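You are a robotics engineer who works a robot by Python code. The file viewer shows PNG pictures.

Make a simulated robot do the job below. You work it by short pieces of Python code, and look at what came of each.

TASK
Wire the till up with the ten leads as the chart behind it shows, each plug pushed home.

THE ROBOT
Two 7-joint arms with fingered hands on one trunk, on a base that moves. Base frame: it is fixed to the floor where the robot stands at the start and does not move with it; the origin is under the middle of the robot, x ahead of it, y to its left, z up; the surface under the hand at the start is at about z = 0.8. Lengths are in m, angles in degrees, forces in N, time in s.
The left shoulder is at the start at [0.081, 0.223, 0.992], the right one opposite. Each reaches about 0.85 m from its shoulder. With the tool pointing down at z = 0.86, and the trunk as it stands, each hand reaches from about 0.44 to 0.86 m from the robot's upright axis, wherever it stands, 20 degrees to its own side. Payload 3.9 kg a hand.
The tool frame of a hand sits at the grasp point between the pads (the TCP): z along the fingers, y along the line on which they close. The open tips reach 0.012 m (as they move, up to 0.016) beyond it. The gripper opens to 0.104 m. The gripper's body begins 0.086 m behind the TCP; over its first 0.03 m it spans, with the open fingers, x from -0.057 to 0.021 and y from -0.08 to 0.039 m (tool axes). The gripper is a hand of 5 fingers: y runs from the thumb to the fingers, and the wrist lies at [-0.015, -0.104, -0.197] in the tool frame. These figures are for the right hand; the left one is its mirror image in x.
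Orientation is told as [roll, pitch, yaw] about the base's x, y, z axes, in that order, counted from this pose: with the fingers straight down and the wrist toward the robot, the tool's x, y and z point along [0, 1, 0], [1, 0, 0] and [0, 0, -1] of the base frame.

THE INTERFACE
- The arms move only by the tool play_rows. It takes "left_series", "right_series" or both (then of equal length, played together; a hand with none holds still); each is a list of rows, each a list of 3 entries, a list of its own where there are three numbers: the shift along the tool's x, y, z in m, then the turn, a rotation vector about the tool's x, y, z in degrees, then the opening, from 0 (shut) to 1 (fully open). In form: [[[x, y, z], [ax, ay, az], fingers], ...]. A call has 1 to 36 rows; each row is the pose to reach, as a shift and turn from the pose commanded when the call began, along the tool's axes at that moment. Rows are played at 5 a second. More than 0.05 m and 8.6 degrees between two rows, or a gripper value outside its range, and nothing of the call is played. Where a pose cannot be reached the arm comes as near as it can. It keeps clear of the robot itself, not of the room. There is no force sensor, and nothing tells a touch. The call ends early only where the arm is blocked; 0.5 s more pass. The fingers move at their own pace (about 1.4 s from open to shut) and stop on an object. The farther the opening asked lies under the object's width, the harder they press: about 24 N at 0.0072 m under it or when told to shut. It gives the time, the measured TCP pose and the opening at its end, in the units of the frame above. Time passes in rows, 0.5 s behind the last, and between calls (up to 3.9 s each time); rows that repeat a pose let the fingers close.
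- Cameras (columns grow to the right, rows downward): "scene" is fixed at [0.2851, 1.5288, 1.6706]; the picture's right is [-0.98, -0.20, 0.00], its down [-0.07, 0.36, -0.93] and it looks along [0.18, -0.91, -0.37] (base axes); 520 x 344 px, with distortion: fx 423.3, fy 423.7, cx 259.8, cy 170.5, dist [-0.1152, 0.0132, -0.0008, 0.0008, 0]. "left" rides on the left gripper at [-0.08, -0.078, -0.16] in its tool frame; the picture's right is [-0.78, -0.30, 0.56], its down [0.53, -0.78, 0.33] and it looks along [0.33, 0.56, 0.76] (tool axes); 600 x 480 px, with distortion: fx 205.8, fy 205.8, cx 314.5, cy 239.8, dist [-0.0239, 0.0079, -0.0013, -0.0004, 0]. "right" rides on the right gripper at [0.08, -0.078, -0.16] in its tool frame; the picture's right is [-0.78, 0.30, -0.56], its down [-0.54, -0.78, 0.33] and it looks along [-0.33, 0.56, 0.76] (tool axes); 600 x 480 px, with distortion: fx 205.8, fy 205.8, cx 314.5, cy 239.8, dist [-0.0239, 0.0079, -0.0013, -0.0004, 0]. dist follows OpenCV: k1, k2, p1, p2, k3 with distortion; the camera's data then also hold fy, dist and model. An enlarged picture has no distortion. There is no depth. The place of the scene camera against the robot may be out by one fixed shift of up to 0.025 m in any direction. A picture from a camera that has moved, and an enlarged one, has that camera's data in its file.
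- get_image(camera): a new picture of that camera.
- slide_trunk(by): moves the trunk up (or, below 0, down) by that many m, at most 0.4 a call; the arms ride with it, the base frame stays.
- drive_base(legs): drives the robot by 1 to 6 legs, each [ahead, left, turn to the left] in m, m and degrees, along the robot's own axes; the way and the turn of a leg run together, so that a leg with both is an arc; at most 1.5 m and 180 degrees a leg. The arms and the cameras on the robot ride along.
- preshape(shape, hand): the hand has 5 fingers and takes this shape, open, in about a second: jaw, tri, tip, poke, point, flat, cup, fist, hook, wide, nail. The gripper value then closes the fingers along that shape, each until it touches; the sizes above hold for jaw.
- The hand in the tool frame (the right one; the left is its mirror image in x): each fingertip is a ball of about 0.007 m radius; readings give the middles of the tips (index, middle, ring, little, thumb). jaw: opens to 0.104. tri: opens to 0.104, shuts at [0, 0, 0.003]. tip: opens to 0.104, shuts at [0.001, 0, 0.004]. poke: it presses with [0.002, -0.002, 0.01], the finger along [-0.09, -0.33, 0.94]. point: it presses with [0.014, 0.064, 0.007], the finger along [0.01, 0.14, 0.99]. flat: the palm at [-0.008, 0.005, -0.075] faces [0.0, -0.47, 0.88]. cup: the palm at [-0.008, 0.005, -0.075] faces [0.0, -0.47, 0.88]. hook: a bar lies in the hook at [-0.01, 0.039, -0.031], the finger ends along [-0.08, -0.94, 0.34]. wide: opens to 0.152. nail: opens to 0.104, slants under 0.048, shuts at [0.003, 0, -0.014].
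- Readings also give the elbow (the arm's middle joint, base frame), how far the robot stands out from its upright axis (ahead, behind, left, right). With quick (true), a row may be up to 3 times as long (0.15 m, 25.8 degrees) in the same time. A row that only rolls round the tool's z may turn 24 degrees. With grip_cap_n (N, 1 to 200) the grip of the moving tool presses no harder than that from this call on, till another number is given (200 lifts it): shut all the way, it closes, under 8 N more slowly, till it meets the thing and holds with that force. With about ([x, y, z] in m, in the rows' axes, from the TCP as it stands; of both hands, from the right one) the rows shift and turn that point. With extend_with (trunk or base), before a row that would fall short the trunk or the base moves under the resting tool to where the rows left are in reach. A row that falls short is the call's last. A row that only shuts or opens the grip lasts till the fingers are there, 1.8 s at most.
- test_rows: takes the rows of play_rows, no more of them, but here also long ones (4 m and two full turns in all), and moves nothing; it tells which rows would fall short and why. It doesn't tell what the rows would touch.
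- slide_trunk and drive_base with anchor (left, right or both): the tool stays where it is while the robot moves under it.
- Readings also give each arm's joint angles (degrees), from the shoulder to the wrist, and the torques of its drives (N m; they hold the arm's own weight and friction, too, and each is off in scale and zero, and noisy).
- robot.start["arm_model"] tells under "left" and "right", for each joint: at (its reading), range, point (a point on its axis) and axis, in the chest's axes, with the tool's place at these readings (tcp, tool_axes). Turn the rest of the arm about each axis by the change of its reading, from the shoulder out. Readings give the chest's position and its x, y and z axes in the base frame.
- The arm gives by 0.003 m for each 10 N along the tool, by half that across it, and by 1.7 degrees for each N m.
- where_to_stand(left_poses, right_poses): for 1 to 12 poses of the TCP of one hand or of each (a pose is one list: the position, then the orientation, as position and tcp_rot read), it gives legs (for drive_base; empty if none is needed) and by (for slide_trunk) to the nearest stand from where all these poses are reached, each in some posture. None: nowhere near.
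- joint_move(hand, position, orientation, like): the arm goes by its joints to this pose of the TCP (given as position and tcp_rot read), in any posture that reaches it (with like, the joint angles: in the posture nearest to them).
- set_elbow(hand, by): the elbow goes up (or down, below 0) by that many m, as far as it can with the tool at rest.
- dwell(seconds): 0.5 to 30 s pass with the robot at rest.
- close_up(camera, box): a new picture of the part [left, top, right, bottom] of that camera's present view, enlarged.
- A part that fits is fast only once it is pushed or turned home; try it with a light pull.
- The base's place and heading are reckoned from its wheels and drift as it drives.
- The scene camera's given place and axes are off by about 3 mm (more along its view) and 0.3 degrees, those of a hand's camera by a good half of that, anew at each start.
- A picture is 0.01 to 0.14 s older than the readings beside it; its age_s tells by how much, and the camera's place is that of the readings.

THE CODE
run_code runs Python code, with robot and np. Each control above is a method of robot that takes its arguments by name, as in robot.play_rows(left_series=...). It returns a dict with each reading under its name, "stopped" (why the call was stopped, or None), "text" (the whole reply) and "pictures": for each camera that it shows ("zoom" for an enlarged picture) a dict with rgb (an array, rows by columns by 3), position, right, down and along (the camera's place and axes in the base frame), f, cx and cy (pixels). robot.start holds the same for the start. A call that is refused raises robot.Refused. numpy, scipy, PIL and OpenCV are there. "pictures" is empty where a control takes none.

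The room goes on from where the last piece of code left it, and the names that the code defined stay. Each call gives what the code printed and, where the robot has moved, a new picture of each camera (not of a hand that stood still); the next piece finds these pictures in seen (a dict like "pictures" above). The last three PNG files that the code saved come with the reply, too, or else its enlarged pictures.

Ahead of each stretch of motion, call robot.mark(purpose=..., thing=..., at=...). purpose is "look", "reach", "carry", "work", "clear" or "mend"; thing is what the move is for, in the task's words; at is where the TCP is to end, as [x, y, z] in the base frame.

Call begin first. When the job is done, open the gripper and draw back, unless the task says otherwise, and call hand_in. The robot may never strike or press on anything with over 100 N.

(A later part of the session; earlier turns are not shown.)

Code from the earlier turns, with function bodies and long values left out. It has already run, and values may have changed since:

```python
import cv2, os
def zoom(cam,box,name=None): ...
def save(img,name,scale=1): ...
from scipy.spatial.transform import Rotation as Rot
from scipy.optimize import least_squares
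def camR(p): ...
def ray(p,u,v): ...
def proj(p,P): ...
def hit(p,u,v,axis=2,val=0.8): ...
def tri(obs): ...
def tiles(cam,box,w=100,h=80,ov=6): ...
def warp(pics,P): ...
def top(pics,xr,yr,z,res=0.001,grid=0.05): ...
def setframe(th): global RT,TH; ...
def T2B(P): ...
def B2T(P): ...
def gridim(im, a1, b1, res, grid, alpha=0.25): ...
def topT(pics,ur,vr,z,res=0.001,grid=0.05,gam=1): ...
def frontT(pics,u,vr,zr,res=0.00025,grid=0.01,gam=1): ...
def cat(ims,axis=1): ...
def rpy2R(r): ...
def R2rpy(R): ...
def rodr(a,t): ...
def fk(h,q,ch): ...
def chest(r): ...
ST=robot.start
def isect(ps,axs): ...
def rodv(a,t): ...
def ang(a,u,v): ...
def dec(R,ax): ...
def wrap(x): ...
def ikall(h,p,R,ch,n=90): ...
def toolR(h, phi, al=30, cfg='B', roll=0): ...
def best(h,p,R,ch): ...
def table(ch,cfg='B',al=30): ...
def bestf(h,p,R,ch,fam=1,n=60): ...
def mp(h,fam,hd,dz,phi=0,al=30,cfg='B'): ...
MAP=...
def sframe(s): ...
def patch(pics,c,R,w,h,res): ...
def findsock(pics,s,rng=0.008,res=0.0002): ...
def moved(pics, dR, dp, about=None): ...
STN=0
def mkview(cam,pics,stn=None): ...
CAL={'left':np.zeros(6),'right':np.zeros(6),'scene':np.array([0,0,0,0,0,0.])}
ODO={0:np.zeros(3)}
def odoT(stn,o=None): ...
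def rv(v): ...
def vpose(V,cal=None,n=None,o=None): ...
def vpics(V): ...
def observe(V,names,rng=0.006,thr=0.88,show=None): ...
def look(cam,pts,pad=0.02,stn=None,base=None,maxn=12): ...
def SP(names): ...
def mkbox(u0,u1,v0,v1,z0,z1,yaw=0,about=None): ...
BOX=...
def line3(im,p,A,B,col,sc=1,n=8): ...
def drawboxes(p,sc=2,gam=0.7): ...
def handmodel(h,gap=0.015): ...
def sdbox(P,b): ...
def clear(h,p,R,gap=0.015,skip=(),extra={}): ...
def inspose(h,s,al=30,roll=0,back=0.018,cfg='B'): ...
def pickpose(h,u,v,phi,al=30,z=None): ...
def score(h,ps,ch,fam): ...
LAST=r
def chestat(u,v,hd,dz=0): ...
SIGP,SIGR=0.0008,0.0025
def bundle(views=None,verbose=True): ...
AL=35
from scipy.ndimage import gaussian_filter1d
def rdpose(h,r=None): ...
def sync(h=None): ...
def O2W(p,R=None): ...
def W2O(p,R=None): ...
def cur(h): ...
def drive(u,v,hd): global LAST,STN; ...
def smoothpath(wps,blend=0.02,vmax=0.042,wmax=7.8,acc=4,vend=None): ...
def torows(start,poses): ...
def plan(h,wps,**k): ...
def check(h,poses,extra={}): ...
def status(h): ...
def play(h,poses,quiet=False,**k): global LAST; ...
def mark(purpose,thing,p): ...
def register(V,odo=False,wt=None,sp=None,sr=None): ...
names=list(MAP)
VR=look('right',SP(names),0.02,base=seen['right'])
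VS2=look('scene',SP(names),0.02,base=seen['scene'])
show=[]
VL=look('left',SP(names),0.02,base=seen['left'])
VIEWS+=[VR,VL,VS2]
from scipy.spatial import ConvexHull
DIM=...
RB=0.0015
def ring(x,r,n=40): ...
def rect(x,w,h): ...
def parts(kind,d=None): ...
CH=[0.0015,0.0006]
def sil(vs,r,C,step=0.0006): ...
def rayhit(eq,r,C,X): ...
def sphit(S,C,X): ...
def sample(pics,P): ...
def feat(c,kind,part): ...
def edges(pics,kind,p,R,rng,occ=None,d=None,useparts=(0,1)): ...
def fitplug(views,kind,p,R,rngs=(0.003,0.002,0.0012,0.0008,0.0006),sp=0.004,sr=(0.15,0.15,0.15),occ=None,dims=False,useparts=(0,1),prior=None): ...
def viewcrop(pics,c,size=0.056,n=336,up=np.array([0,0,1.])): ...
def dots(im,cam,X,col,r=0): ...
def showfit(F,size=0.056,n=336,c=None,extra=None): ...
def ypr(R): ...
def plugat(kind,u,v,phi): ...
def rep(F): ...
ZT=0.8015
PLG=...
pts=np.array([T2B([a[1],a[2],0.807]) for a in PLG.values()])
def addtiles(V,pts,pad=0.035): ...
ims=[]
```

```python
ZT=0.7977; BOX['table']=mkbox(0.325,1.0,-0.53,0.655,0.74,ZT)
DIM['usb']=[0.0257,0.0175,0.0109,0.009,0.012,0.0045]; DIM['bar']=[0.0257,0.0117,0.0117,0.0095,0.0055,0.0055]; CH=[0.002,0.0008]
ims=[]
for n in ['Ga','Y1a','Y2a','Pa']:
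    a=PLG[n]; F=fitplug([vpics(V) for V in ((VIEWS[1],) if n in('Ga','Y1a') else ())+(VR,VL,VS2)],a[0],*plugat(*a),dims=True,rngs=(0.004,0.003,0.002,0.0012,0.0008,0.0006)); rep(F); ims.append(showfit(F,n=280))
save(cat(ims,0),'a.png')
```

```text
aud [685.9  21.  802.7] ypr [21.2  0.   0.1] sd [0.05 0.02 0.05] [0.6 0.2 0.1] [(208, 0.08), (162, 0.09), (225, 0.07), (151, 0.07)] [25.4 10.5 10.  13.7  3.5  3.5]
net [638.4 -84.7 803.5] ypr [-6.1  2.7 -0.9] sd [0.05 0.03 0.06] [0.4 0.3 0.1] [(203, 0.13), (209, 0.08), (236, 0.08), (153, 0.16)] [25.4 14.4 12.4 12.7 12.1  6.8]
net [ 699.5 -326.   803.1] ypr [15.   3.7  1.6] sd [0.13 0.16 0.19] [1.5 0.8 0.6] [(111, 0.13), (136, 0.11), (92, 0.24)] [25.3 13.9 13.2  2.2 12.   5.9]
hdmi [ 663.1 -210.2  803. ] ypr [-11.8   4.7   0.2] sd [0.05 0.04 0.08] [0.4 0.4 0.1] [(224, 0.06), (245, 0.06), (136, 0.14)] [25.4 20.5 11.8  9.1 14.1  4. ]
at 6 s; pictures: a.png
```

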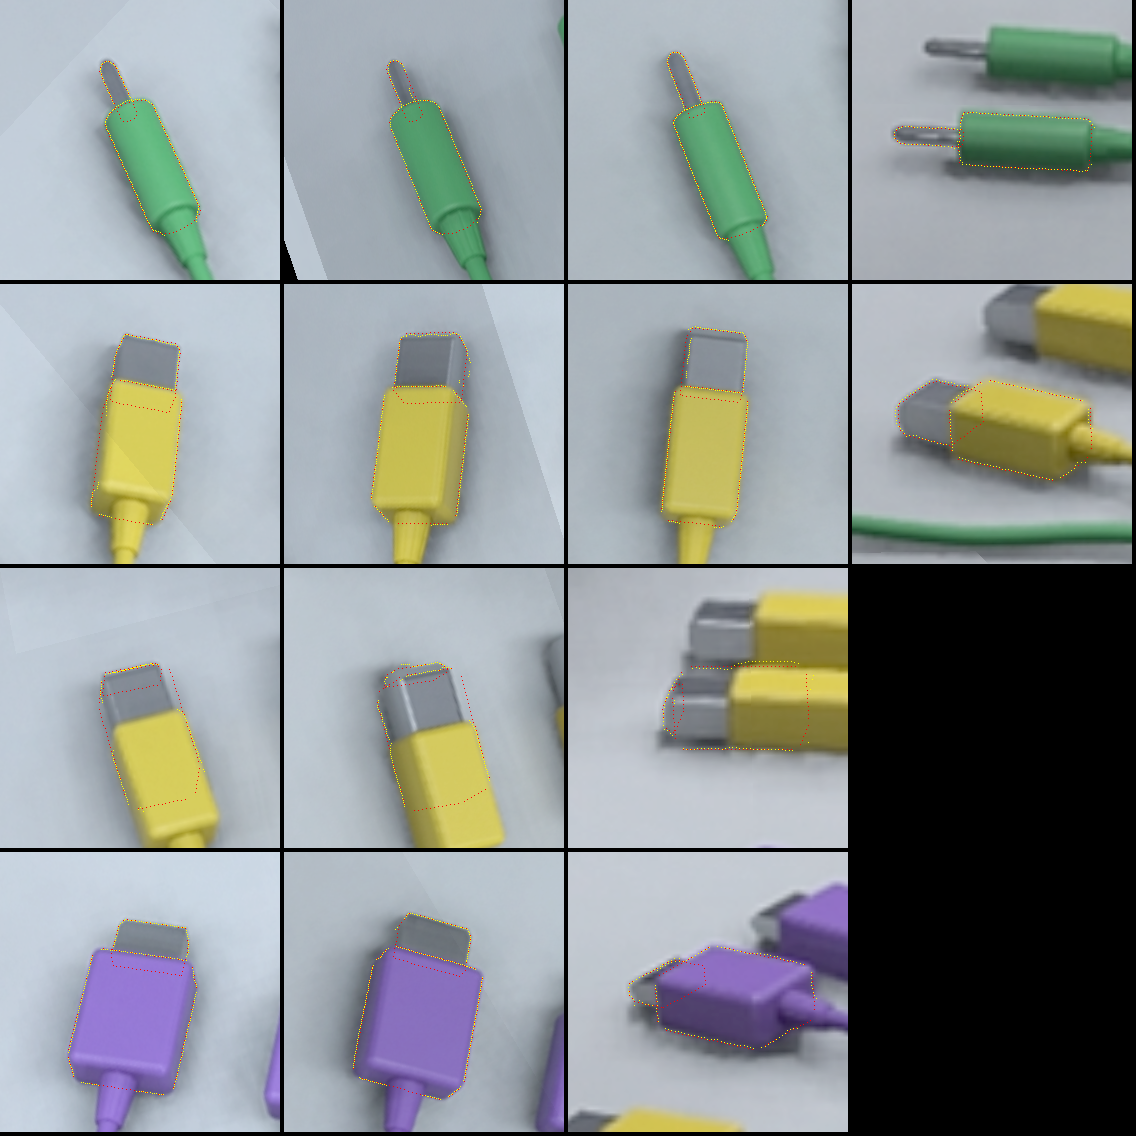

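```python
DIM['aud']=[0.0256,0.0105,0.0105,0.0137,0.0035,0.0035]; DIM['net']=[0.0255,0.0145,0.0125,0.0128,0.0118,0.0075]; DIM['hdmi']=[0.0255,0.0206,0.0115,0.009,0.014,0.0044]
UP=np.array([0,0,1.]); PINCH=0.016
def graspfor(h,F,al=None,dz=0.0,tipz=0.006,pinch=None):
    al=AL if al is None else al; phi=ypr(F['R'])[0]; R=toolR(h,phi,al); c=F['p']-F['R'][:,0]*(pinch or PINCH); c[2]=ZT+0.0073+dz
    return c-R[:,2]*tipz,R
a=PLG['B2a']; FT=fitplug([vpics(V) for V in (VIEWS[0],VIEWS[1],VL,VS2)],a[0],*plugat(*a)); rep(FT)
gp,gR=graspfor('left',FT); g=(DIM['usb'][1]+0.008)/0.104
poses=plan('left',[(gp+UP*0.10,gR,g),(gp+UP*0.03,gR,g)],blend=0.06)
t=check('left',poses)
```

```text
usb [735.  129.6 802.7] ypr [0.9 1.4 1.3] sd [0.04 0.03 0.05] [0.4 0.2 0.1] [(212, 0.07), (210, 0.07), (233, 0.07), (149, 0.09)] [25.7 17.5 10.9  9.  12.   4.5]
21 rows; min clear ((32.5, 'table', 'index'), 20) | every row is in reach
left fingertips at the last pose, as now bent (base frame): [[0.738, -0.004, 0.84], [0.688, -0.055, 0.874], [0.67, -0.054, 0.872], [0.657, -0.052, 0.87], [0.708, -0.118, 0.839]]
at 6 s; pictures: scene
```

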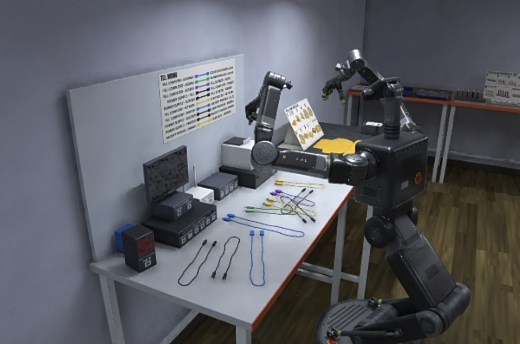

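```python
mark('reach','plug of the blue scanner lead',gp)
play('left',poses)
def fingers(h,V=None,r=None,margin=0.0015):
    r=LAST if r is None else r; p,R=O2W(*rdpose(h,r)) if V is None else toolof(V); ft=np.array(r[h+'_fingertips']); sg=-1 if h=='left' else 1
    S,N=handmodel(h,ft[0,1]-ft[4,1]-0.014); S=S.copy(); N=np.array(N)
    for n,i in(('index',0),('thumb',4)):
        k=np.where(N==n)[0]; w=np.clip(1+S[k,2]/0.09,0,1)[:,None]; S[k,:3]+=w*(ft[i]-S[k[0],:3])
    S=S[(N!='cam')&(N!='wrist')]
    return np.column_stack([S[:,:3]@R.T+p,S[:,3]+margin])
# tool pose from a hand camera's registered pose
TOOLC={}
def toolof(V):
    p,R=vpose(V); t,Rt=TOOLC[V['cam']]; return p+R@t,R@Rt
def rawtool(V,r): 
    p,R=rdpose(V['cam'],r); return V['R'].T@(p-V['pos']),V['R'].T@R
def settool(h,lst):
    t=np.mean([a for a,b in lst],0); Rt=Rot.from_matrix([b for a,b in lst]).mean().as_matrix(); c=CAL[h]; Rc=rv(c[3:])
    TOOLC[h]=(Rc.T@(t-c[:3]),Rc.T@Rt)
RAWT={h:[rawtool(VIEWS[i],ST)] for i,h in enumerate(('left','right'))}
V=look('left',np.vstack([FT['p']-FT['R'][:,0]*0.008,cur('left')[0],SP(['cPOW','cPRN','cNET','rNET','rPOW','pTILL','pSCREEN'])]),0.025); RAWT['left'].append(rawtool(V,LAST))
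print([(a*1000).round(1) for a,b in RAWT['left']])
for h in RAWT: settool(h,RAWT[h])
show=[];print(observe(V,['cPOW','cPRN','cNET','rNET','rPOW','pTILL','pSCREEN'],show=show,rng=0.008)); print(register(V))
tp,tR=toolof(V); print('tool by camera',(B2T(tp)*1000).round(1))
VS=look('scene',np.array([FT['p'],tp]),0.04)
ft=np.array(LAST['left_fingertips'])[[0,4]]@tR.T+tp
ims=[]
for v in (vpics(V),vpics(VS)):
    im,cam=viewcrop(v,(tp+FT['p'])/2,0.09,540,up=UP if v[0]['f']>2000 else RT[:,0])
    for x in ft:
        u=proj(cam,x); cv2.circle(im,tuple(np.round(u).astype(int)),int(0.007*cam['f']/np.linalg.norm(x-cam['position'])),(255,0,0),1)
    C=FT['R'].T@(v[0]['position']-FT['p']); vs,r=parts('usb')[0]; A,B,t,nn=sil(vs,r,C,0.0008); dots(im,cam,(vs[A]*(1-t)[:,None]+vs[B]*t[:,None]+r*nn)@FT['R'].T+FT['p'],(255,0,0))
    ims.append(im)
save(cat([cat(ims),cat(show)],0),'a.png')
```

```text
left t 10.7 at [714.3 129.2 839.6] err [-1.2 -0.1 -0.3] [-0.   0.1 -0.2] gap 23.7 idx [-0.3 20.3  4.8] th [  0.6 -20.8   3.1] q [61, 56, -70, 102, 26, -108, 162] 
[array([  4. ,  36. , 192.8]), array([  4.1,  35.9, 193.1])]
{'cPOW': [0.0, -0.6, 2.4], 'cPRN': [0.0, -1.3, 2.6], 'cNET': [0.0, -1.9, 2.8], 'rNET': [0.0, -0.1, 1.4], 'rPOW': [0.0, -0.1, 1.3]}
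([-0.5, -0.1, -0.9], [0.02, 0.02, 0.12], 0.09)
tool by camera [713.8 128.8 838.8]
at 11 s; pictures: scene, left, a.png
```

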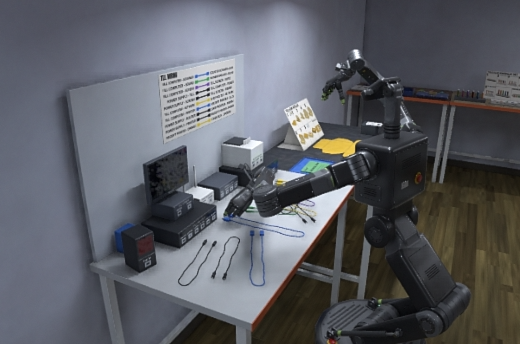

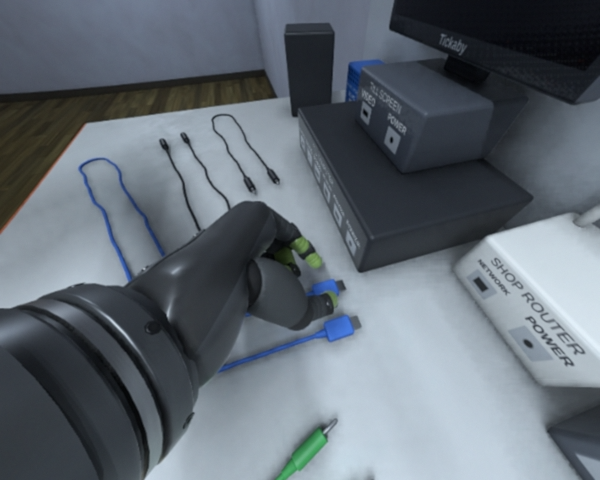

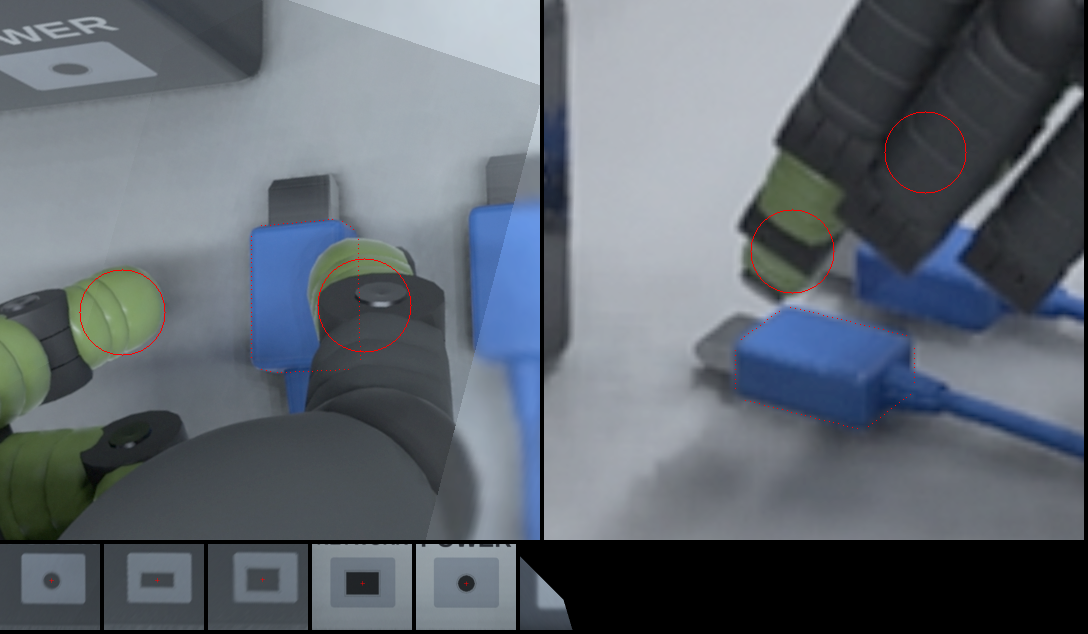

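```python
VIEWS.append(V)
gp,gR=graspfor('left',FT,dz=0.0005,tipz=0.0045)
cp,cR=cur('left'); tgt=cp+(gp-tp)-RT[:,0]*0.0005
poses=plan('left',[(tgt,cR)],vmax=0.015,acc=2)+[(tgt,cR,0.0)]
play('left',poses)
def inhand(h,kind,p,R,names,scene=True,other=None,**k):
    tp,tR=O2W(*rdpose(h)); V=look(h,np.vstack([p-R[:,0]*0.006,SP(names)]) if names else p,0.022); RAWT[h].append(rawtool(V,LAST)); settool(h,RAWT[h][-12:])
    ob=observe(V,names,rng=0.007); rg=register(V,wt={names[0]:3} if names else None); print('own',list(ob),rg)
    Vs=[V]
    if scene: Vs.append(look('scene',p-R[:,0]*0.006,0.022))
    if other:
        Vo=look(other,np.vstack([p-R[:,0]*0.006,SP(names)]),0.022); ob=observe(Vo,names,rng=0.007); print('other',list(ob),register(Vo,wt={names[0]:3})); Vs.append(Vo)
    return Vs
Vs=inhand('left','usb',FT['p'],FT['R'],['cPOW','cPRN','cNET','rNET','rPOW'])
F=fitplug([vpics(v) for v in Vs],'usb',FT['p'],FT['R'],occ=fingers('left',Vs[0])); rep(F); print((B2T(toolof(Vs[0])[0])*1000).round(1))
save(showfit(F,0.07,500),'a.png')
```

```text
left t 12.5 at [716.5 128.3 812.8] err [-1.2 -1.5  2.5] [ 0.  -0.1 -0.1] gap 10.1 idx [-0.2 15.4  5.2] th [ -0.8 -14.8   3. ] q [59, 55, -70, 99, 24, -106, 164] 
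own ['cPOW', 'cPRN', 'cNET', 'rNET', 'rPOW'] ([-1.0, -1.8, -1.6], [-0.04, -0.0, 0.13], 0.06)
usb [734.9 129.7 803. ] ypr [-0.2  0.9 -0.1] sd [0.03 0.03 0.08] [0.9 0.3 0.2] [(153, 0.02), (79, 0.12)] [25.7 17.5 10.9  9.  12.   4.5]
[715.5 127.3 811.3]
at 13 s; pictures: scene, left, a.png
```

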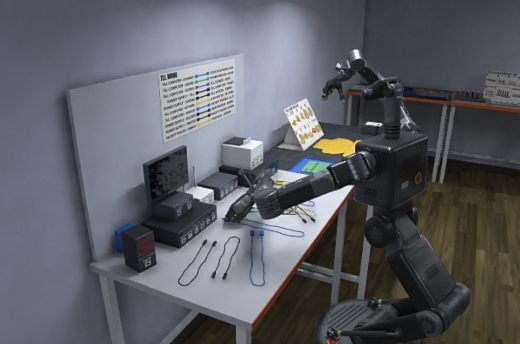

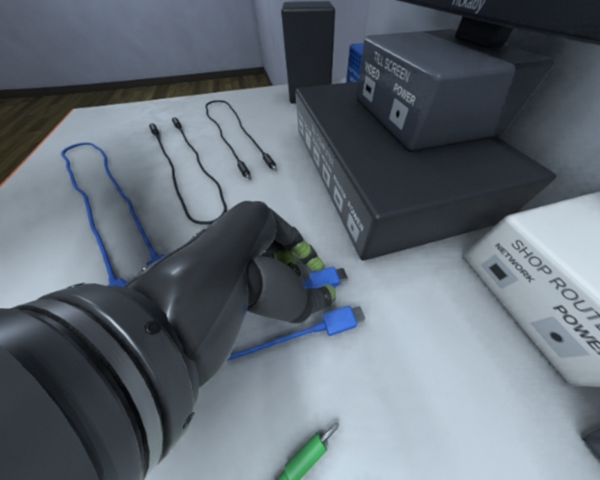

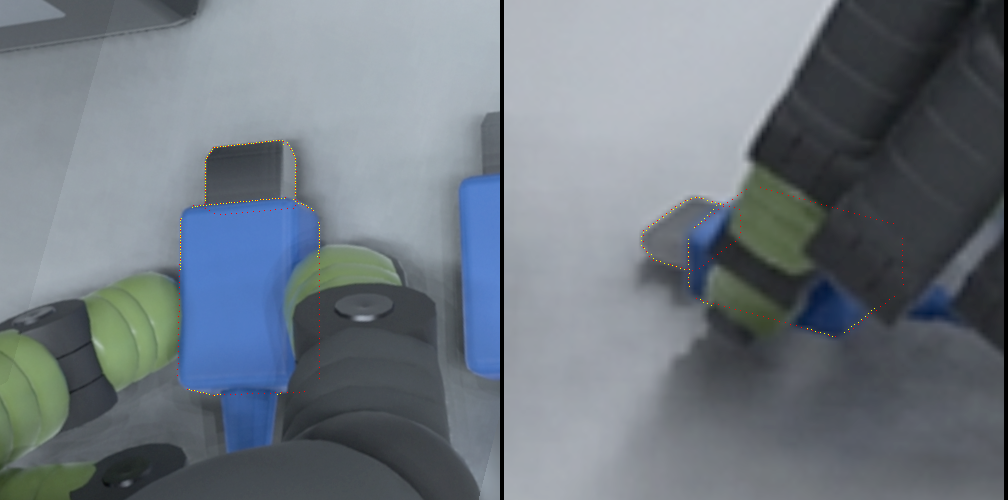

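```python
def rel(F,V):
    tp,tR=toolof(V); return tR.T@(F['p']-tp),tR.T@F['R']
REL=rel(F,Vs[0]); print((REL[0]*1000).round(1))
cp,cR=cur('left'); mark('carry','plug of the blue scanner lead',inspose('left','cSCAN',AL,0,0.035)[0])
play('left',plan('left',[(cp+UP*0.035-RT[:,0]*0.012,cR)],vmax=0.015,acc=2))
def pred(h):
    tp,tR=O2W(*rdpose(h)); return tp+tR@REL[0],tR@REL[1]
p,R=pred('left'); Vs=inhand('left','usb',p,R,['cPOW','cPRN','cNET','rNET','rPOW'])
tp,tR=toolof(Vs[0]); F=fitplug([vpics(v) for v in Vs],'usb',tp+tR@REL[0],tR@REL[1],occ=fingers('left',Vs[0])); rep(F); print((rel(F,Vs[0])[0]*1000).round(1))
save(showfit(F,0.07,500),'a.png')
```

```text
[-11.1   2.   18. ]
left t 14.0 at [705.2 130.2 848. ] err [-0.6  0.4  2.7] [ 0.1 -0.1 -0.1] gap 11.7 idx [ 0.  14.   3.7] th [ -0.5 -13.4   2.9] q [62, 57, -70, 105, 27, -110, 163] 
own ['cPOW', 'cPRN', 'cNET', 'rNET', 'rPOW'] ([-1.7, -2.9, -1.2], [0.02, 0.04, 0.08], 0.1)
usb [722.9 130.7 837.6] ypr [0.2 0.6 0. ] sd [0.04 0.04 0.07] [0.8 0.3 0.2] [(149, 0.03), (88, 0.1)] [25.7 17.5 10.9  9.  12.   4.5]
[-11.1   2.3  17.5]
at 14 s; pictures: scene, left, a.png
```

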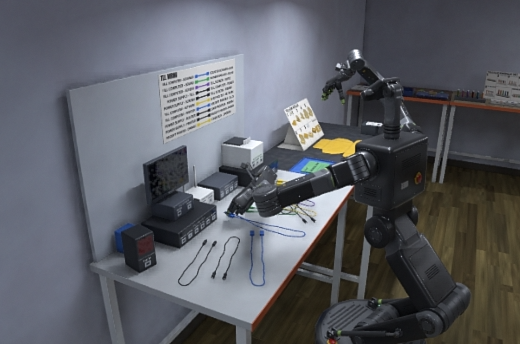

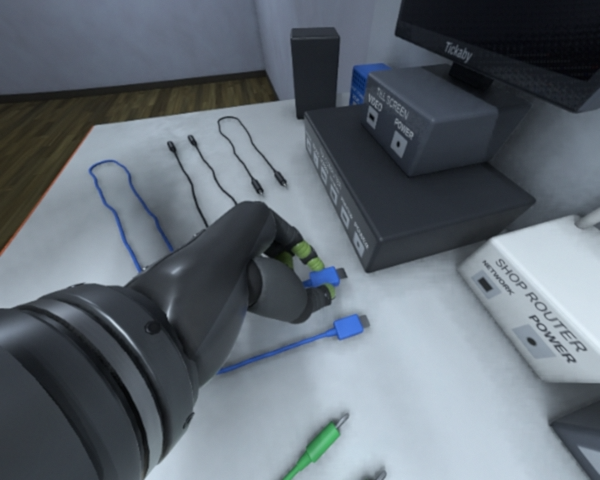

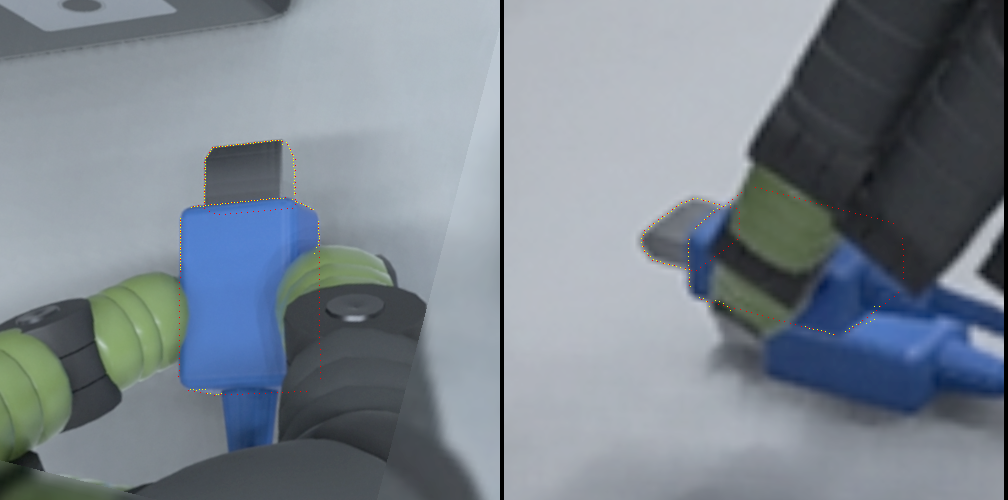

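```python
print([(a*1000).round(1) for a,b in RAWT['left']])
REL=rel(F,Vs[0])
def plugtarget(s,kind,gap,roll=0):
    c,Rs=sframe(s); return c-Rs[:,0]*(DIM[kind][3]+gap),Rs@rodr(np.array([1.,0,0]),np.radians(roll))
def cmdfor(h,F,pt,Rt):
    """commanded pose that takes the measured plug F to (pt,Rt)"""
    cp,cR=cur(h); D=Rt@F['R'].T; return pt+D@(cp-F['p']),D@cR
def err(F,s):
    c,Rs=sframe(s); l=DIM[F['kind']][3]; e=Rs.T@(F['p']+F['R'][:,0]*l-c)*1000; a=Rot.from_matrix(Rs.T@F['R']).as_euler('ZYX',degrees=True)
    print('  vs',s,'tip',e.round(2),'face %.1f'%((Rs.T@(F['p']-c))[0]*1000),'ypr',a.round(1),'sd',(F['sd'][:3]*1000).round(2),np.degrees(F['sd'][3:6]).round(1),F['st']); return e,a
tp_,tR_=cmdfor('left',F,*plugtarget('cSCAN','usb',0.007)); cp,cR=cur('left')
poses=plan('left',[(cp+UP*0.04+RT[:,1]*0.04,None),(tp_+UP*0.06-RT[:,0]*0.025-RT[:,1]*0.02,tR_),(tp_-RT[:,0]*0.015+UP*0.003,tR_),(tp_,tR_)],blend=0.025,vmax=0.035)
t=check('left',poses)
if 'every row' in t['text']:
    play('left',poses)
    p,R=pred('left'); Vs=inhand('left','usb',p,R,['cSCAN','cSOUND','cSCREEN','cNET','sVID','spk'])
    tp,tR=toolof(Vs[0]); F=fitplug([vpics(v) for v in Vs],'usb',tp+tR@REL[0],tR@REL[1],occ=fingers('left',Vs[0])); err(F,'cSCAN'); print((rel(F,Vs[0])[0]*1000).round(1),(B2T(tp-cur('left')[0])*1000).round(1))
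    save(showfit(F,0.07,500,c=F['p']+F['R'][:,0]*0.005,extra=SP(['cSCAN'])),'a.png')
```

```text
[array([  4. ,  36. , 192.8]), array([  4.1,  35.9, 193.1]), array([  5.3,  37. , 192.4]), array([  5.5,  36.5, 190.7])]
13 rows; min clear ((20.9, 'comp', 'index'), 12) | every row is in reach
left fingertips at the last pose, as now bent (base frame): [[0.808, 0.199, 0.827], [0.762, 0.194, 0.872], [0.744, 0.195, 0.869], [0.732, 0.197, 0.866], [0.802, 0.172, 0.828]]
left t 17.1 at [731.6 387.  827.5] err [ 0.9  0.1 -1.5] [-0.3 -0.   0.2] gap 11.6 idx [ 0.  14.   3.7] th [ -2.9 -12.5   3.7] q [50, 85, -67, 92, 32, -70, 152] 
own ['cSCAN', 'cSOUND', 'cSCREEN', 'cNET', 'sVID', 'spk'] ([-2.4, -2.0, -0.3], [-0.03, 0.11, 0.15], 0.08)
  vs cSCAN tip [-5.85  0.76 -1.  ] face -14.8 ypr [ 3.7 -1.  -3.7] sd [0.04 0.04 0.1 ] [1.1 0.3 0.2] [(148, 0.04), (83, 0.23)]
[-11.9   3.3  17.6] [-1.5 -2.6 -1.3]
at 17 s; pictures: scene, left, a.png
```

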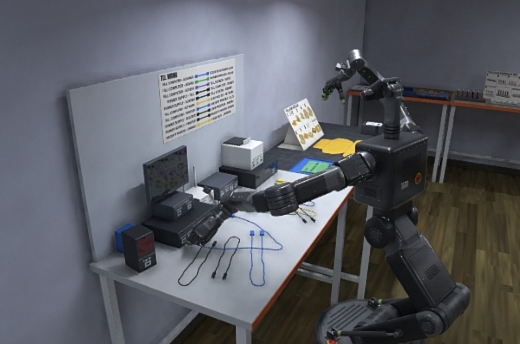

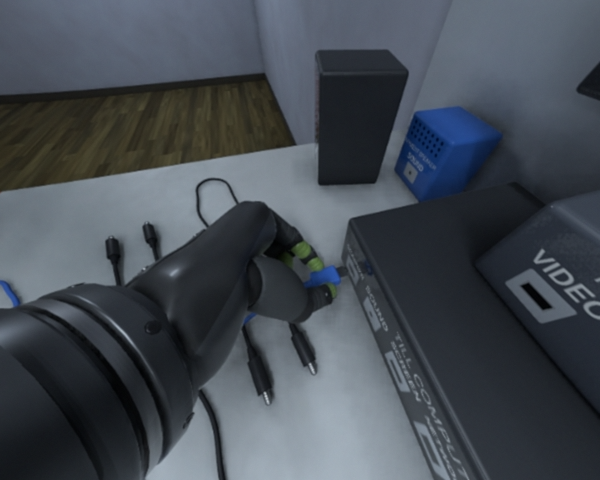

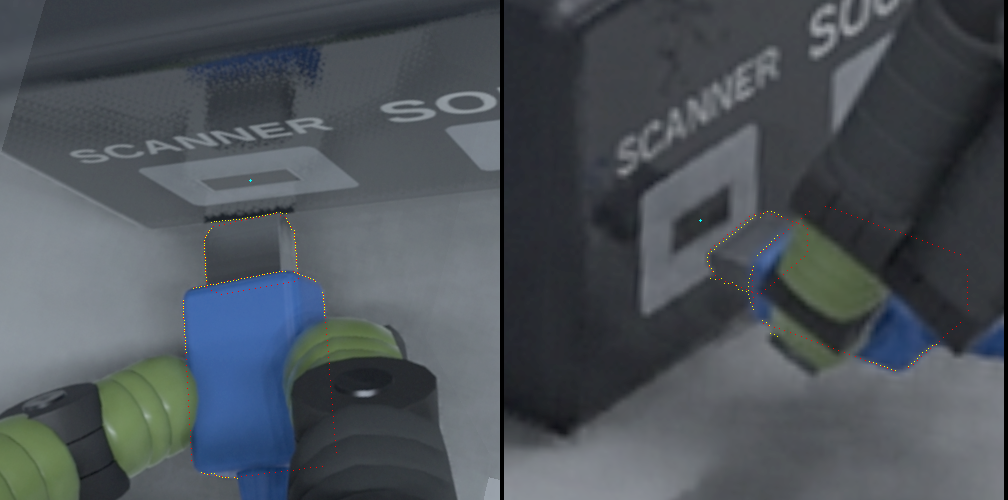

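```python
NEAR={'cSCAN':['cSCAN','cSOUND','cSCREEN','cNET','sVID','spk']}
def measure(h,kind,s,names=None,other=None,scene=True,img=True,sr=(0.05,0.12,0.12),**k):
    global F,Vs,REL
    names=names or NEAR[s]; p,R=pred(h); Vs=inhand(h,kind,p,R,names,scene=scene,other=other)
    tp,tR=toolof(Vs[0]); F=fitplug([vpics(v) for v in Vs],kind,tp+tR@REL[0],tR@REL[1],occ=fingers(h,Vs[0]),sr=sr,**k); e=err(F,s); REL=rel(F,Vs[0])
    print('  in hand',(REL[0]*1000).round(1),'actual-cmd',(B2T(tp-cur(h)[0])*1000).round(1))
    if img: save(showfit(F,0.06,420,c=F['p']+F['R'][:,0]*0.003,extra=SP([s])),'a.png')
    return e
REL=rel(F,Vs[0])
mark('work','plug of the blue scanner lead',inspose('left','cSCAN',AL)[0])
tp_,tR_=cmdfor('left',F,*plugtarget('cSCAN','usb',0.0015,roll=-1))
play('left',plan('left',[(tp_,tR_)],vmax=0.008,wmax=4,acc=1))
measure('left','usb','cSCAN')
```

```text
left t 18.1 at [735.2 387.2 830.2] err [ 0.  -0.3 -0.3] [-0.2  0.2  0.2] gap 12.4 idx [-0.6 14.3  3.9] th [ -1.3 -13.4   2.8] q [50, 85, -67, 91, 30, -69, 148] 
own ['cSOUND', 'cSCREEN', 'cNET', 'sVID', 'spk'] ([-2.3, -0.4, -0.6], [0.01, 0.0, 0.11], 0.06)
  vs cSCAN tip [-2.43 -0.29  0.26] face -11.4 ypr [-0.6 -0.2  0.2] sd [0.04 0.05 0.1 ] [1.1 0.3 0.3] [(151, 0.02), (68, 0.36)]
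  in hand [-11.9   2.9  17.6] actual-cmd [-2.5 -2.2 -1.1]
at 18 s; pictures: scene, left, a.png
```

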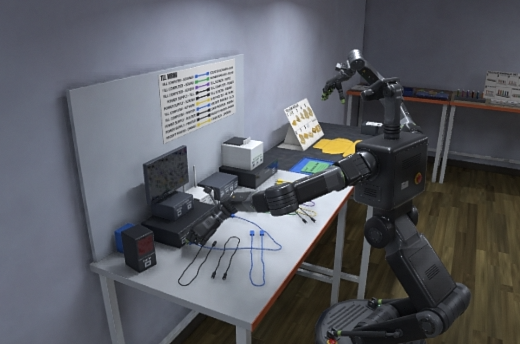

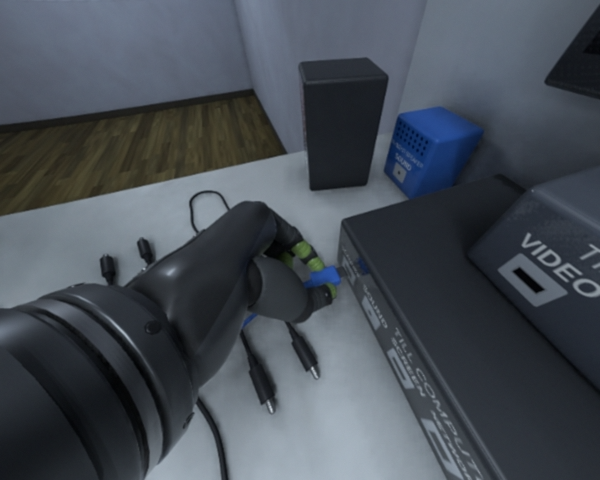

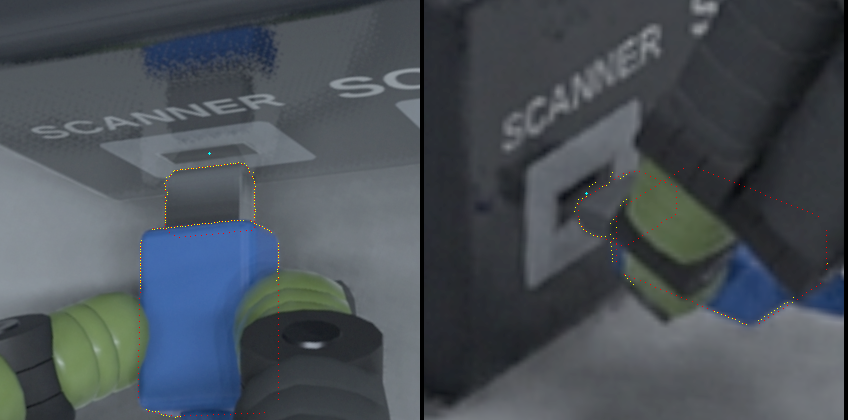

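```python
cp,cR=cur('left'); c,Rs=sframe('cSCAN')
tgt=cp+Rs@np.array([0.013,0.0002,-0.0001])
play('left',plan('left',[(tgt,cR)],vmax=0.003,acc=1))
measure('left','usb','cSCAN',useparts=(0,),rngs=(0.005,0.003,0.002,0.0012,0.0008,0.0006)); print(LAST['left_joint torques'])
```

```text
left t 19.6 at [742.1 389.5 832. ] err [-6.1  1.8  1.6] [-0.1  0.3  0.3] gap 12.3 idx [ 0.5 14.4  3.7] th [  1.1 -13.    2.3] q [50, 83, -66, 88, 31, -68, 146] 
own ['cSOUND', 'cSCREEN', 'sVID', 'spk'] ([-2.5, -2.5, -0.7], [-0.0, 0.06, 0.15], 0.06)
  vs cSCAN tip [ 3.56 -0.75  0.99] face -5.4 ypr [-7.  -0.5  2. ] sd [0.07 0.14 0.32] [1.6 0.9 0.4] [(82, 0.04), (32, 0.17)]
  in hand [-9.7  1.5 16.1] actual-cmd [-6.8 -0.7 -0.2]
[9.92, 8.1, 9.14, -1.38, -1.77, 1.0, 0.1]
at 20 s; pictures: scene, left, a.png
```

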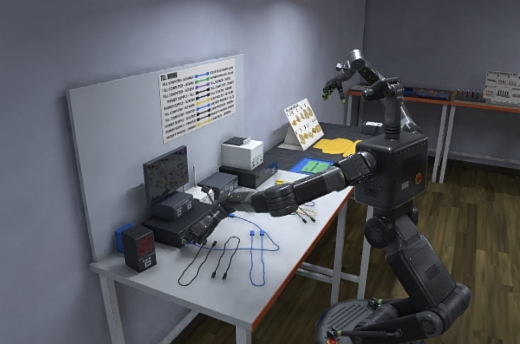

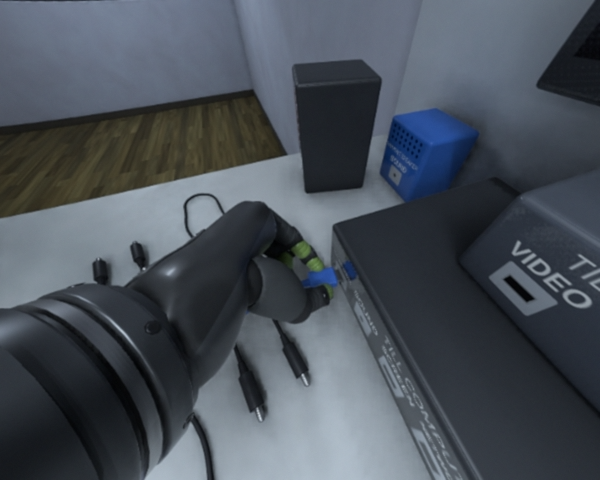

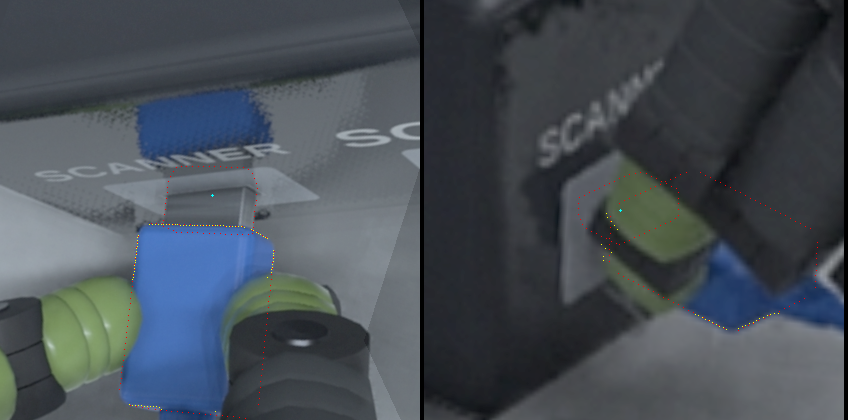

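```python
TQ=[LAST['left_joint torques']]
cp,cR=cur('left'); tgt=cp+Rs@np.array([0.0,-0.0028,-0.0007])
play('left',plan('left',[(tgt,cR)],vmax=0.0015,acc=1))
measure('left','usb','cSCAN',useparts=(0,),rngs=(0.005,0.003,0.002,0.0012,0.0008,0.0006)); print(LAST['left_joint torques'])
```

```text
left t 20.4 at [744.1 387.6 830.7] err [-4.1  2.6  1. ] [0.1 0.2 0.6] gap 11.5 idx [ 0.5 14.4  3.7] th [  0.1 -11.7   2.9] q [50, 83, -66, 89, 31, -69, 147] 
own ['cSOUND', 'cSCREEN', 'sVID', 'spk'] ([-1.5, -1.6, -0.6], [-0.01, 0.04, 0.05], 0.06)
  vs cSCAN tip [ 3.86 -0.41  0.27] face -5.1 ypr [-4.6  1.5  1.9] sd [0.07 0.13 0.29] [1.4 0.8 0.4] [(76, 0.02), (32, 0.16)]
  in hand [-9.3  2.5 16.5] actual-cmd [-6.4  1.   0.6]
[9.12, 6.79, 9.54, 0.37, -1.63, 1.41, 0.14]
at 20 s; pictures: scene, a.png
```

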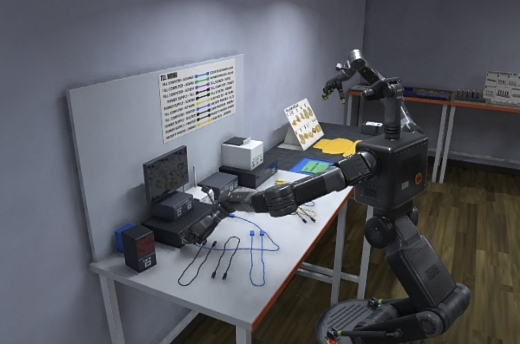

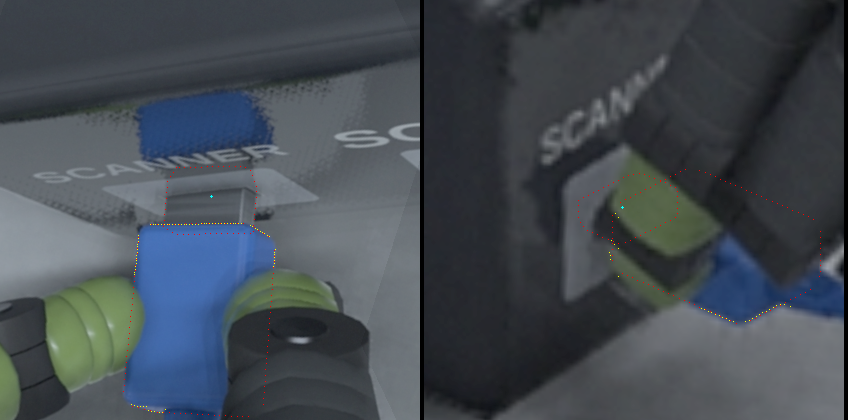

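```python
LOG=[]
_status=status
def status(h):
    _status(h); LOG.append((h,LAST)); print('   tq',LAST[h+'_joint torques'])
cp,cR=cur('left'); tgt=cp+Rs@np.array([0.003,-0.0028,-0.0002])
play('left',plan('left',[(tgt,cR)],vmax=0.002,acc=1))
measure('left','usb','cSCAN',useparts=(0,),rngs=(0.005,0.003,0.002,0.0012,0.0008,0.0006))
```

```text
left t 21.4 at [743.7 387.3 831.2] err [-7.4  5.1  1.7] [0.  0.2 0.8] gap 11.8 idx [ 0.5 14.4  3.7] th [ -1.1 -12.    3.6] q [55, 83, -72, 88, 31, -69, 147] 
   tq [10.87, 4.59, 10.37, -0.15, -1.68, 2.03, 0.15]
own ['cSOUND', 'cSCREEN', 'cNET', 'sVID', 'spk'] ([-1.8, -1.3, -0.4], [0.07, -0.03, 0.09], 0.08)
  vs cSCAN tip [ 4.75 -0.24  0.18] face -4.2 ypr [-0.6  3.9  0.8] sd [0.07 0.11 0.24] [1.4 0.7 0.5] [(73, 0.03), (35, 0.1)]
  in hand [-9.3  3.5 16.8] actual-cmd [-8.7  2.3  1.2]
at 21 s; pictures: scene, a.png
```

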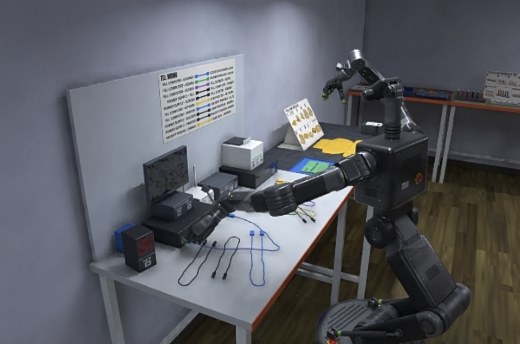

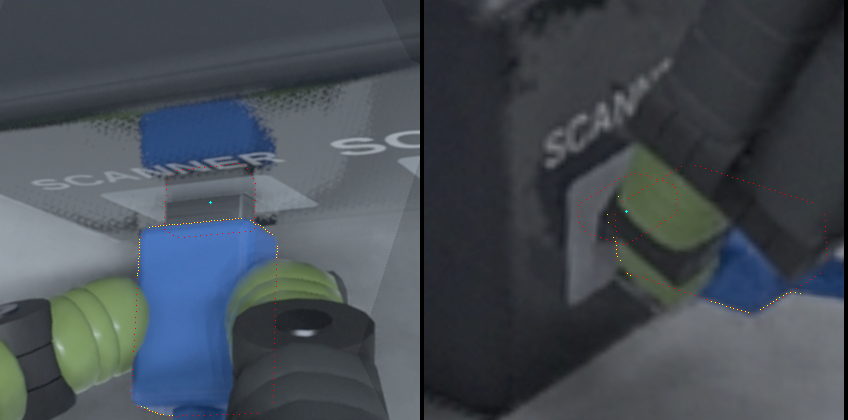

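```python
def gravA(h,r):
    p,R,pts,axs=fk(h,r[h+'_joint angles'],chest(r)); S=pts[1];E=pts[3];W=pts[5]
    ms=[(3,S*0.3+E*0.7),(4,E*0.5+W*0.5),(5,W),(7,W+0.1*axs[6]*np.sign(axs[6]@(p-W)))]
    A=np.zeros((7,4))
    for k,(n,c) in enumerate(ms):
        for j in range(n): A[j,k]=axs[j]@np.cross(c-pts[j],[0,0,9.81])
    J=np.cross(axs,p-pts)
    return A,J
FREE=[('left',ST),('right',ST),('right',LAST),('left',{**LAST,'left_joint angles':[102.2,47.4,-43.2,97,72,-115.2,37.5],'left_joint torques':[13.0,-1.45,5.55,-0.73,-0.4,0.5,0]})]
from scipy.optimize import nnls
def fitgrav():
    global MASS
    A=np.vstack([gravA(h,r)[0] for h,r in FREE]); b=np.concatenate([r[h+'_joint torques'] for h,r in FREE]); MASS=nnls(A,b)[0]; return (b-A@MASS).reshape(-1,7)
print(fitgrav().round(2),MASS)
def force(h,r=None,ref=None):
    r=LAST if r is None else r; A,J=gravA(h,r); t=np.array(r[h+'_joint torques'])-A@MASS
    if ref is not None: t-=np.array(ref[h+'_joint torques'])-gravA(h,ref)[0]@MASS
    w=np.array([1,1,1,1.5,3,3,3.]); f=np.linalg.lstsq(J*w[:,None],t*w,rcond=None)[0]
    return B2T(f).round(1),(t-J@f).round(1)
print(force('left'))
print(force('left',{**LAST,'left_joint angles':[50,83,-66,88,31,-68,146],'left_joint torques':TQ[0]}))
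print(force('left',{**LAST,'left_joint angles':[50,83,-66,89,31,-69,147],'left_joint torques':[9.12, 6.79, 9.54, 0.37, -1.63, 1.41, 0.14]}))
save(np.zeros((8,8,3)),'a.png')
```

```text
[[-0.27 -0.52  0.67 -0.4   0.19 -0.23 -0.01]
 [ 0.45  0.89 -0.18  1.13  0.35  0.37  0.1 ]
 [ 0.27  0.58 -0.42  1.28  0.27  0.4   0.11]
 [-0.14 -0.46  0.78 -0.52  0.21 -0.39  0.  ]] [3.6700951  0.         0.00538147 1.89025199]
(array([14.5, -2.3, -3.4]), array([ 0.3, -0.7,  1.7, -0.7,  0.4, -0.1, -0.1]))
(array([11.5,  1. , -3.1]), array([ 0.4, -0.9,  1.3, -0.6,  0.3, -0.2, -0.1]))
(array([10. , -2.2, -2.6]), array([-0.5, -0.6,  1.6, -0.3,  0.1, -0.1, -0. ]))
at 21 s; pictures: a.png
```

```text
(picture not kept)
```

```python
def status(h):
    _status(h); LOG.append((h,LAST)); print('   F',force(h)[0])
cp,cR=cur('left'); tgt=cp+Rs@np.array([0.004,-0.0012,-0.002])
play('left',plan('left',[(tgt,cR)],vmax=0.002,acc=1))
measure('left','usb','cSCAN',useparts=(0,),rngs=(0.005,0.003,0.002,0.0012,0.0008,0.0006))
```

```text
left t 22.4 at [747.4 385.9 828.7] err [-7.8  4.9  1.2] [0.1 0.4 0.8] gap 12.1 idx [ 0.5 14.4  3.7] th [ -1.8 -12.    1.8] q [55, 82, -72, 88, 31, -69, 147] 
   F [15.5 -3.7 -4.3]
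own ['sVID', 'spk'] ([-2.4, -1.4, -0.5], [0.06, 0.03, 0.04], 0.07)
  vs cSCAN tip [ 9.08 -0.09  0.08] face 0.1 ypr [ 1.6  0.5 -0.9] sd [0.07 0.12 0.25] [1.5 0.7 0.4] [(76, 0.03), (34, 0.14)]
  in hand [-10.5   4.2  15.9] actual-cmd [-9.   2.6  1.2]
at 22 s; pictures: scene, left, a.png
```

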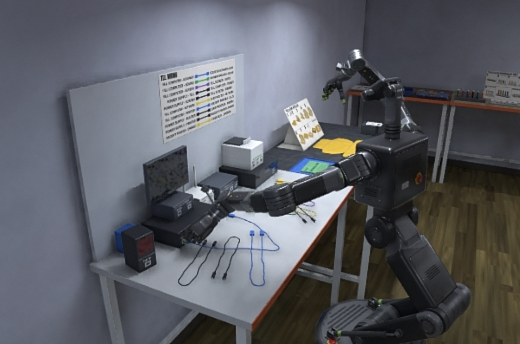

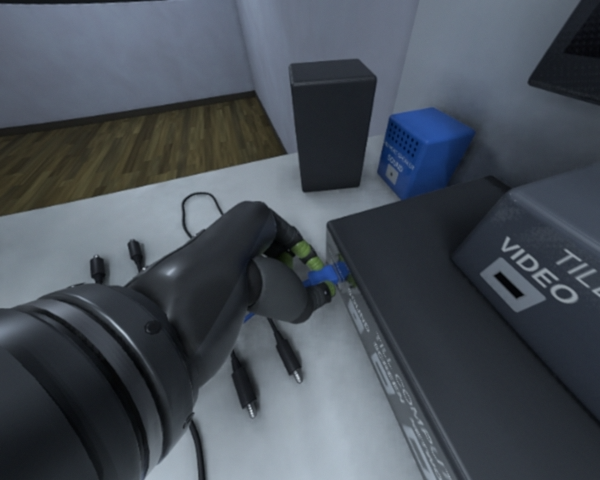

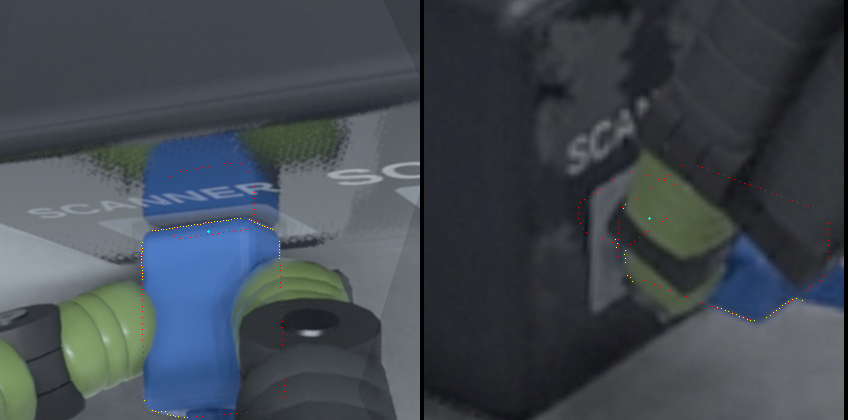

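```python
PUSHED=LAST; cp,cR=cur('left')
p1=cp+Rs@np.array([0.002,0.0,-0.0003]); p2=cp+Rs@np.array([-0.0105,0.0045,0.0025])
play('left',[(p1,cR,0),(p1,cR,0)]+[(p1+(p2-p1)*t,cR,0) for t in (0.35,0.7,1)])
measure('left','usb','cSCAN',useparts=(0,),rngs=(0.005,0.003,0.002,0.0012,0.0008,0.0006))
```

```text
left t 23.7 at [744.8 385.1 829.2] err [ 0.2 -0.3 -0.8] [ 0.1  0.1 -0. ] gap 11.0 idx [ 0.5 14.4  3.7] th [ -3.6 -12.6   3.6] q [54, 84, -72, 89, 31, -68, 147] 
   F [-0.4 -2.4 -1.1]
own ['cSCREEN', 'cNET', 'sVID', 'spk'] ([-1.9, -2.4, -0.5], [-0.01, 0.04, 0.26], 0.09)
  vs cSCAN tip [ 8.84 -0.11 -0.09] face -0.2 ypr [ 1.8  1.  -1.4] sd [0.06 0.1  0.21] [1.4 0.6 0.5] [(81, 0.04), (42, 0.17)]
  in hand [-11.9   4.4  17.3] actual-cmd [-0.7 -1.8 -1. ]
at 24 s; pictures: scene, a.png
```

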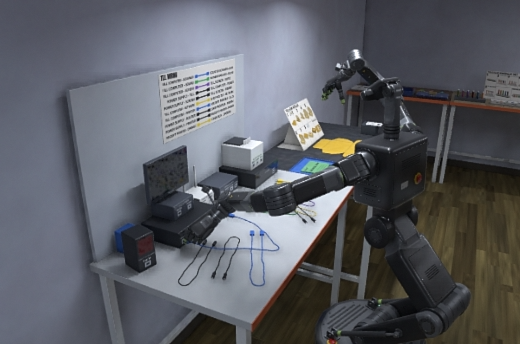

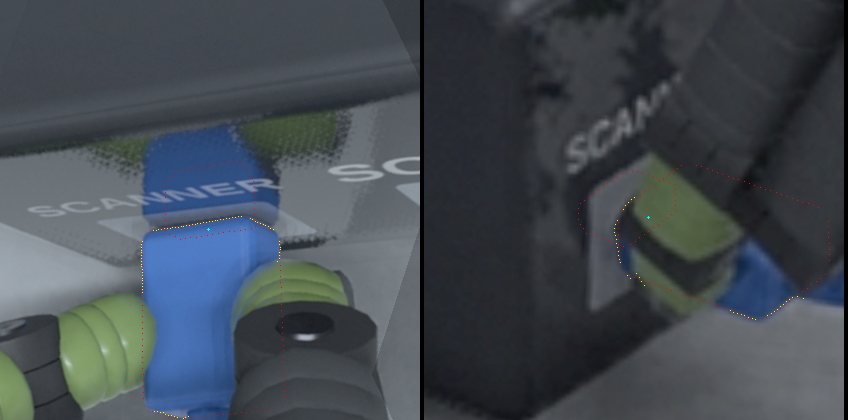

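```python
def cmask(im,kind):
    c=im.astype(np.float32)+8; r,g,b=c[...,0],c[...,1],c[...,2]
    if kind=='usb': m=(b/r-1.5)/0.5
    elif kind=='hdmi': m=np.minimum((b/g-1.35)/0.25,(r/g-1.05)/0.15)
    elif kind=='net': m=(np.minimum(r,g)/b-1.2)/0.3
    elif kind=='aud': m=np.minimum((g/r-1.35)/0.25,(g/b-1.1)/0.15)
    else: mm=c.mean(2); m=(0.62-mm/np.percentile(mm,70))/0.15*(c.max(2)/c.min(2)<1.5)
    return np.clip(m,0,1).astype(np.float32)
def coarse(pics,kind,u,v,phi,rng=0.02,dphi=40):
    res=0.0005; hw=0.035; z=ZT+DIM[kind][2]/2; R_=rng+hw
    M=cmask(topT(pics,[u-R_,u+R_],[v-R_,v+R_],z,res=res,grid=0),kind); n=int(hw/res); C=pics[0]['position']; best=(-9,)
    for a in np.arange(phi-dphi,phi+dphi+1,4):
        p,R=plugat(kind,u,v,a); T=[]
        for vs,r in parts(kind):
            X=vs@R.T+p; X=B2T(C+(X-C)*((z-C[2])/(X[:,2]-C[2]))[:,None]); q=np.column_stack([(v-X[:,1])/res+n,(u-X[:,0])/res+n])
            m=np.zeros((2*n+1,2*n+1),np.uint8); cv2.fillConvexPoly(m,cv2.convexHull(np.round(q).astype(np.int32)),1)
            k=int(round(r/res)); T.append(cv2.dilate(m,cv2.getStructuringElement(2,(2*k+1,2*k+1))) if k else m)
        pos=(T[0]|T[2]); neg=cv2.dilate(pos,np.ones((13,13),np.uint8))&~pos&1
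        if kind=='bar': neg&=~T[1]
        K=pos/pos.sum()-neg/neg.sum(); cc=cv2.matchTemplate(M,K.astype(np.float32),cv2.TM_CCORR); i,j=np.unravel_index(cc.argmax(),cc.shape)
        if cc[i,j]>best[0]: best=(float(cc[i,j]),u+R_-(i+n)*res,v+R_-(j+n)*res,float(a))
    return best
def locate(n,views,rng=0.02,dphi=40,occ=None,docoarse=True):
    kind,u,v,phi=PLG[n]; b=(1,u,v,phi)
    if docoarse: b=max(coarse(w,kind,u,v,phi,rng,dphi) for w in views)
    F=fitplug(views,kind,*plugat(kind,*b[1:]),sp=np.array([0.004,0.004,0.0005]),sr=(0.02,0.04,0.15),occ=occ,rngs=(0.002,0.0012,0.0008,0.0006))
    c=B2T(F['p']-F['R'][:,0]*DIM[kind][0]/2); a=ypr(F['R'])
    print(n,'score %.2f'%b[0],'centre',(c*1000).round(1),'ypr',a.round(1),F['st']); PLG[n]=(kind,c[0],c[1],a[0]); return F
def PC(n): return T2B([PLG[n][1],PLG[n][2],ZT+0.006])
def tview(cam,n,pad=0.045,names=()):
    V=look(cam,np.vstack([PC(n)]+([SP(names)] if names else [])),np.array([pad]+[0.02]*len(names)))
    if names: observe(V,names,rng=0.007); register(V)
    return V
FT=locate('B2b',[vpics(tview('scene','B2b'))]); save(showfit(FT,0.09,300),'a.png')
```

```text
B2b score 0.83 centre [722.1  90.2 803.7] ypr [-3.7  2.8  2.9] [(113, 0.13)]
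at 24 s; pictures: a.png
```

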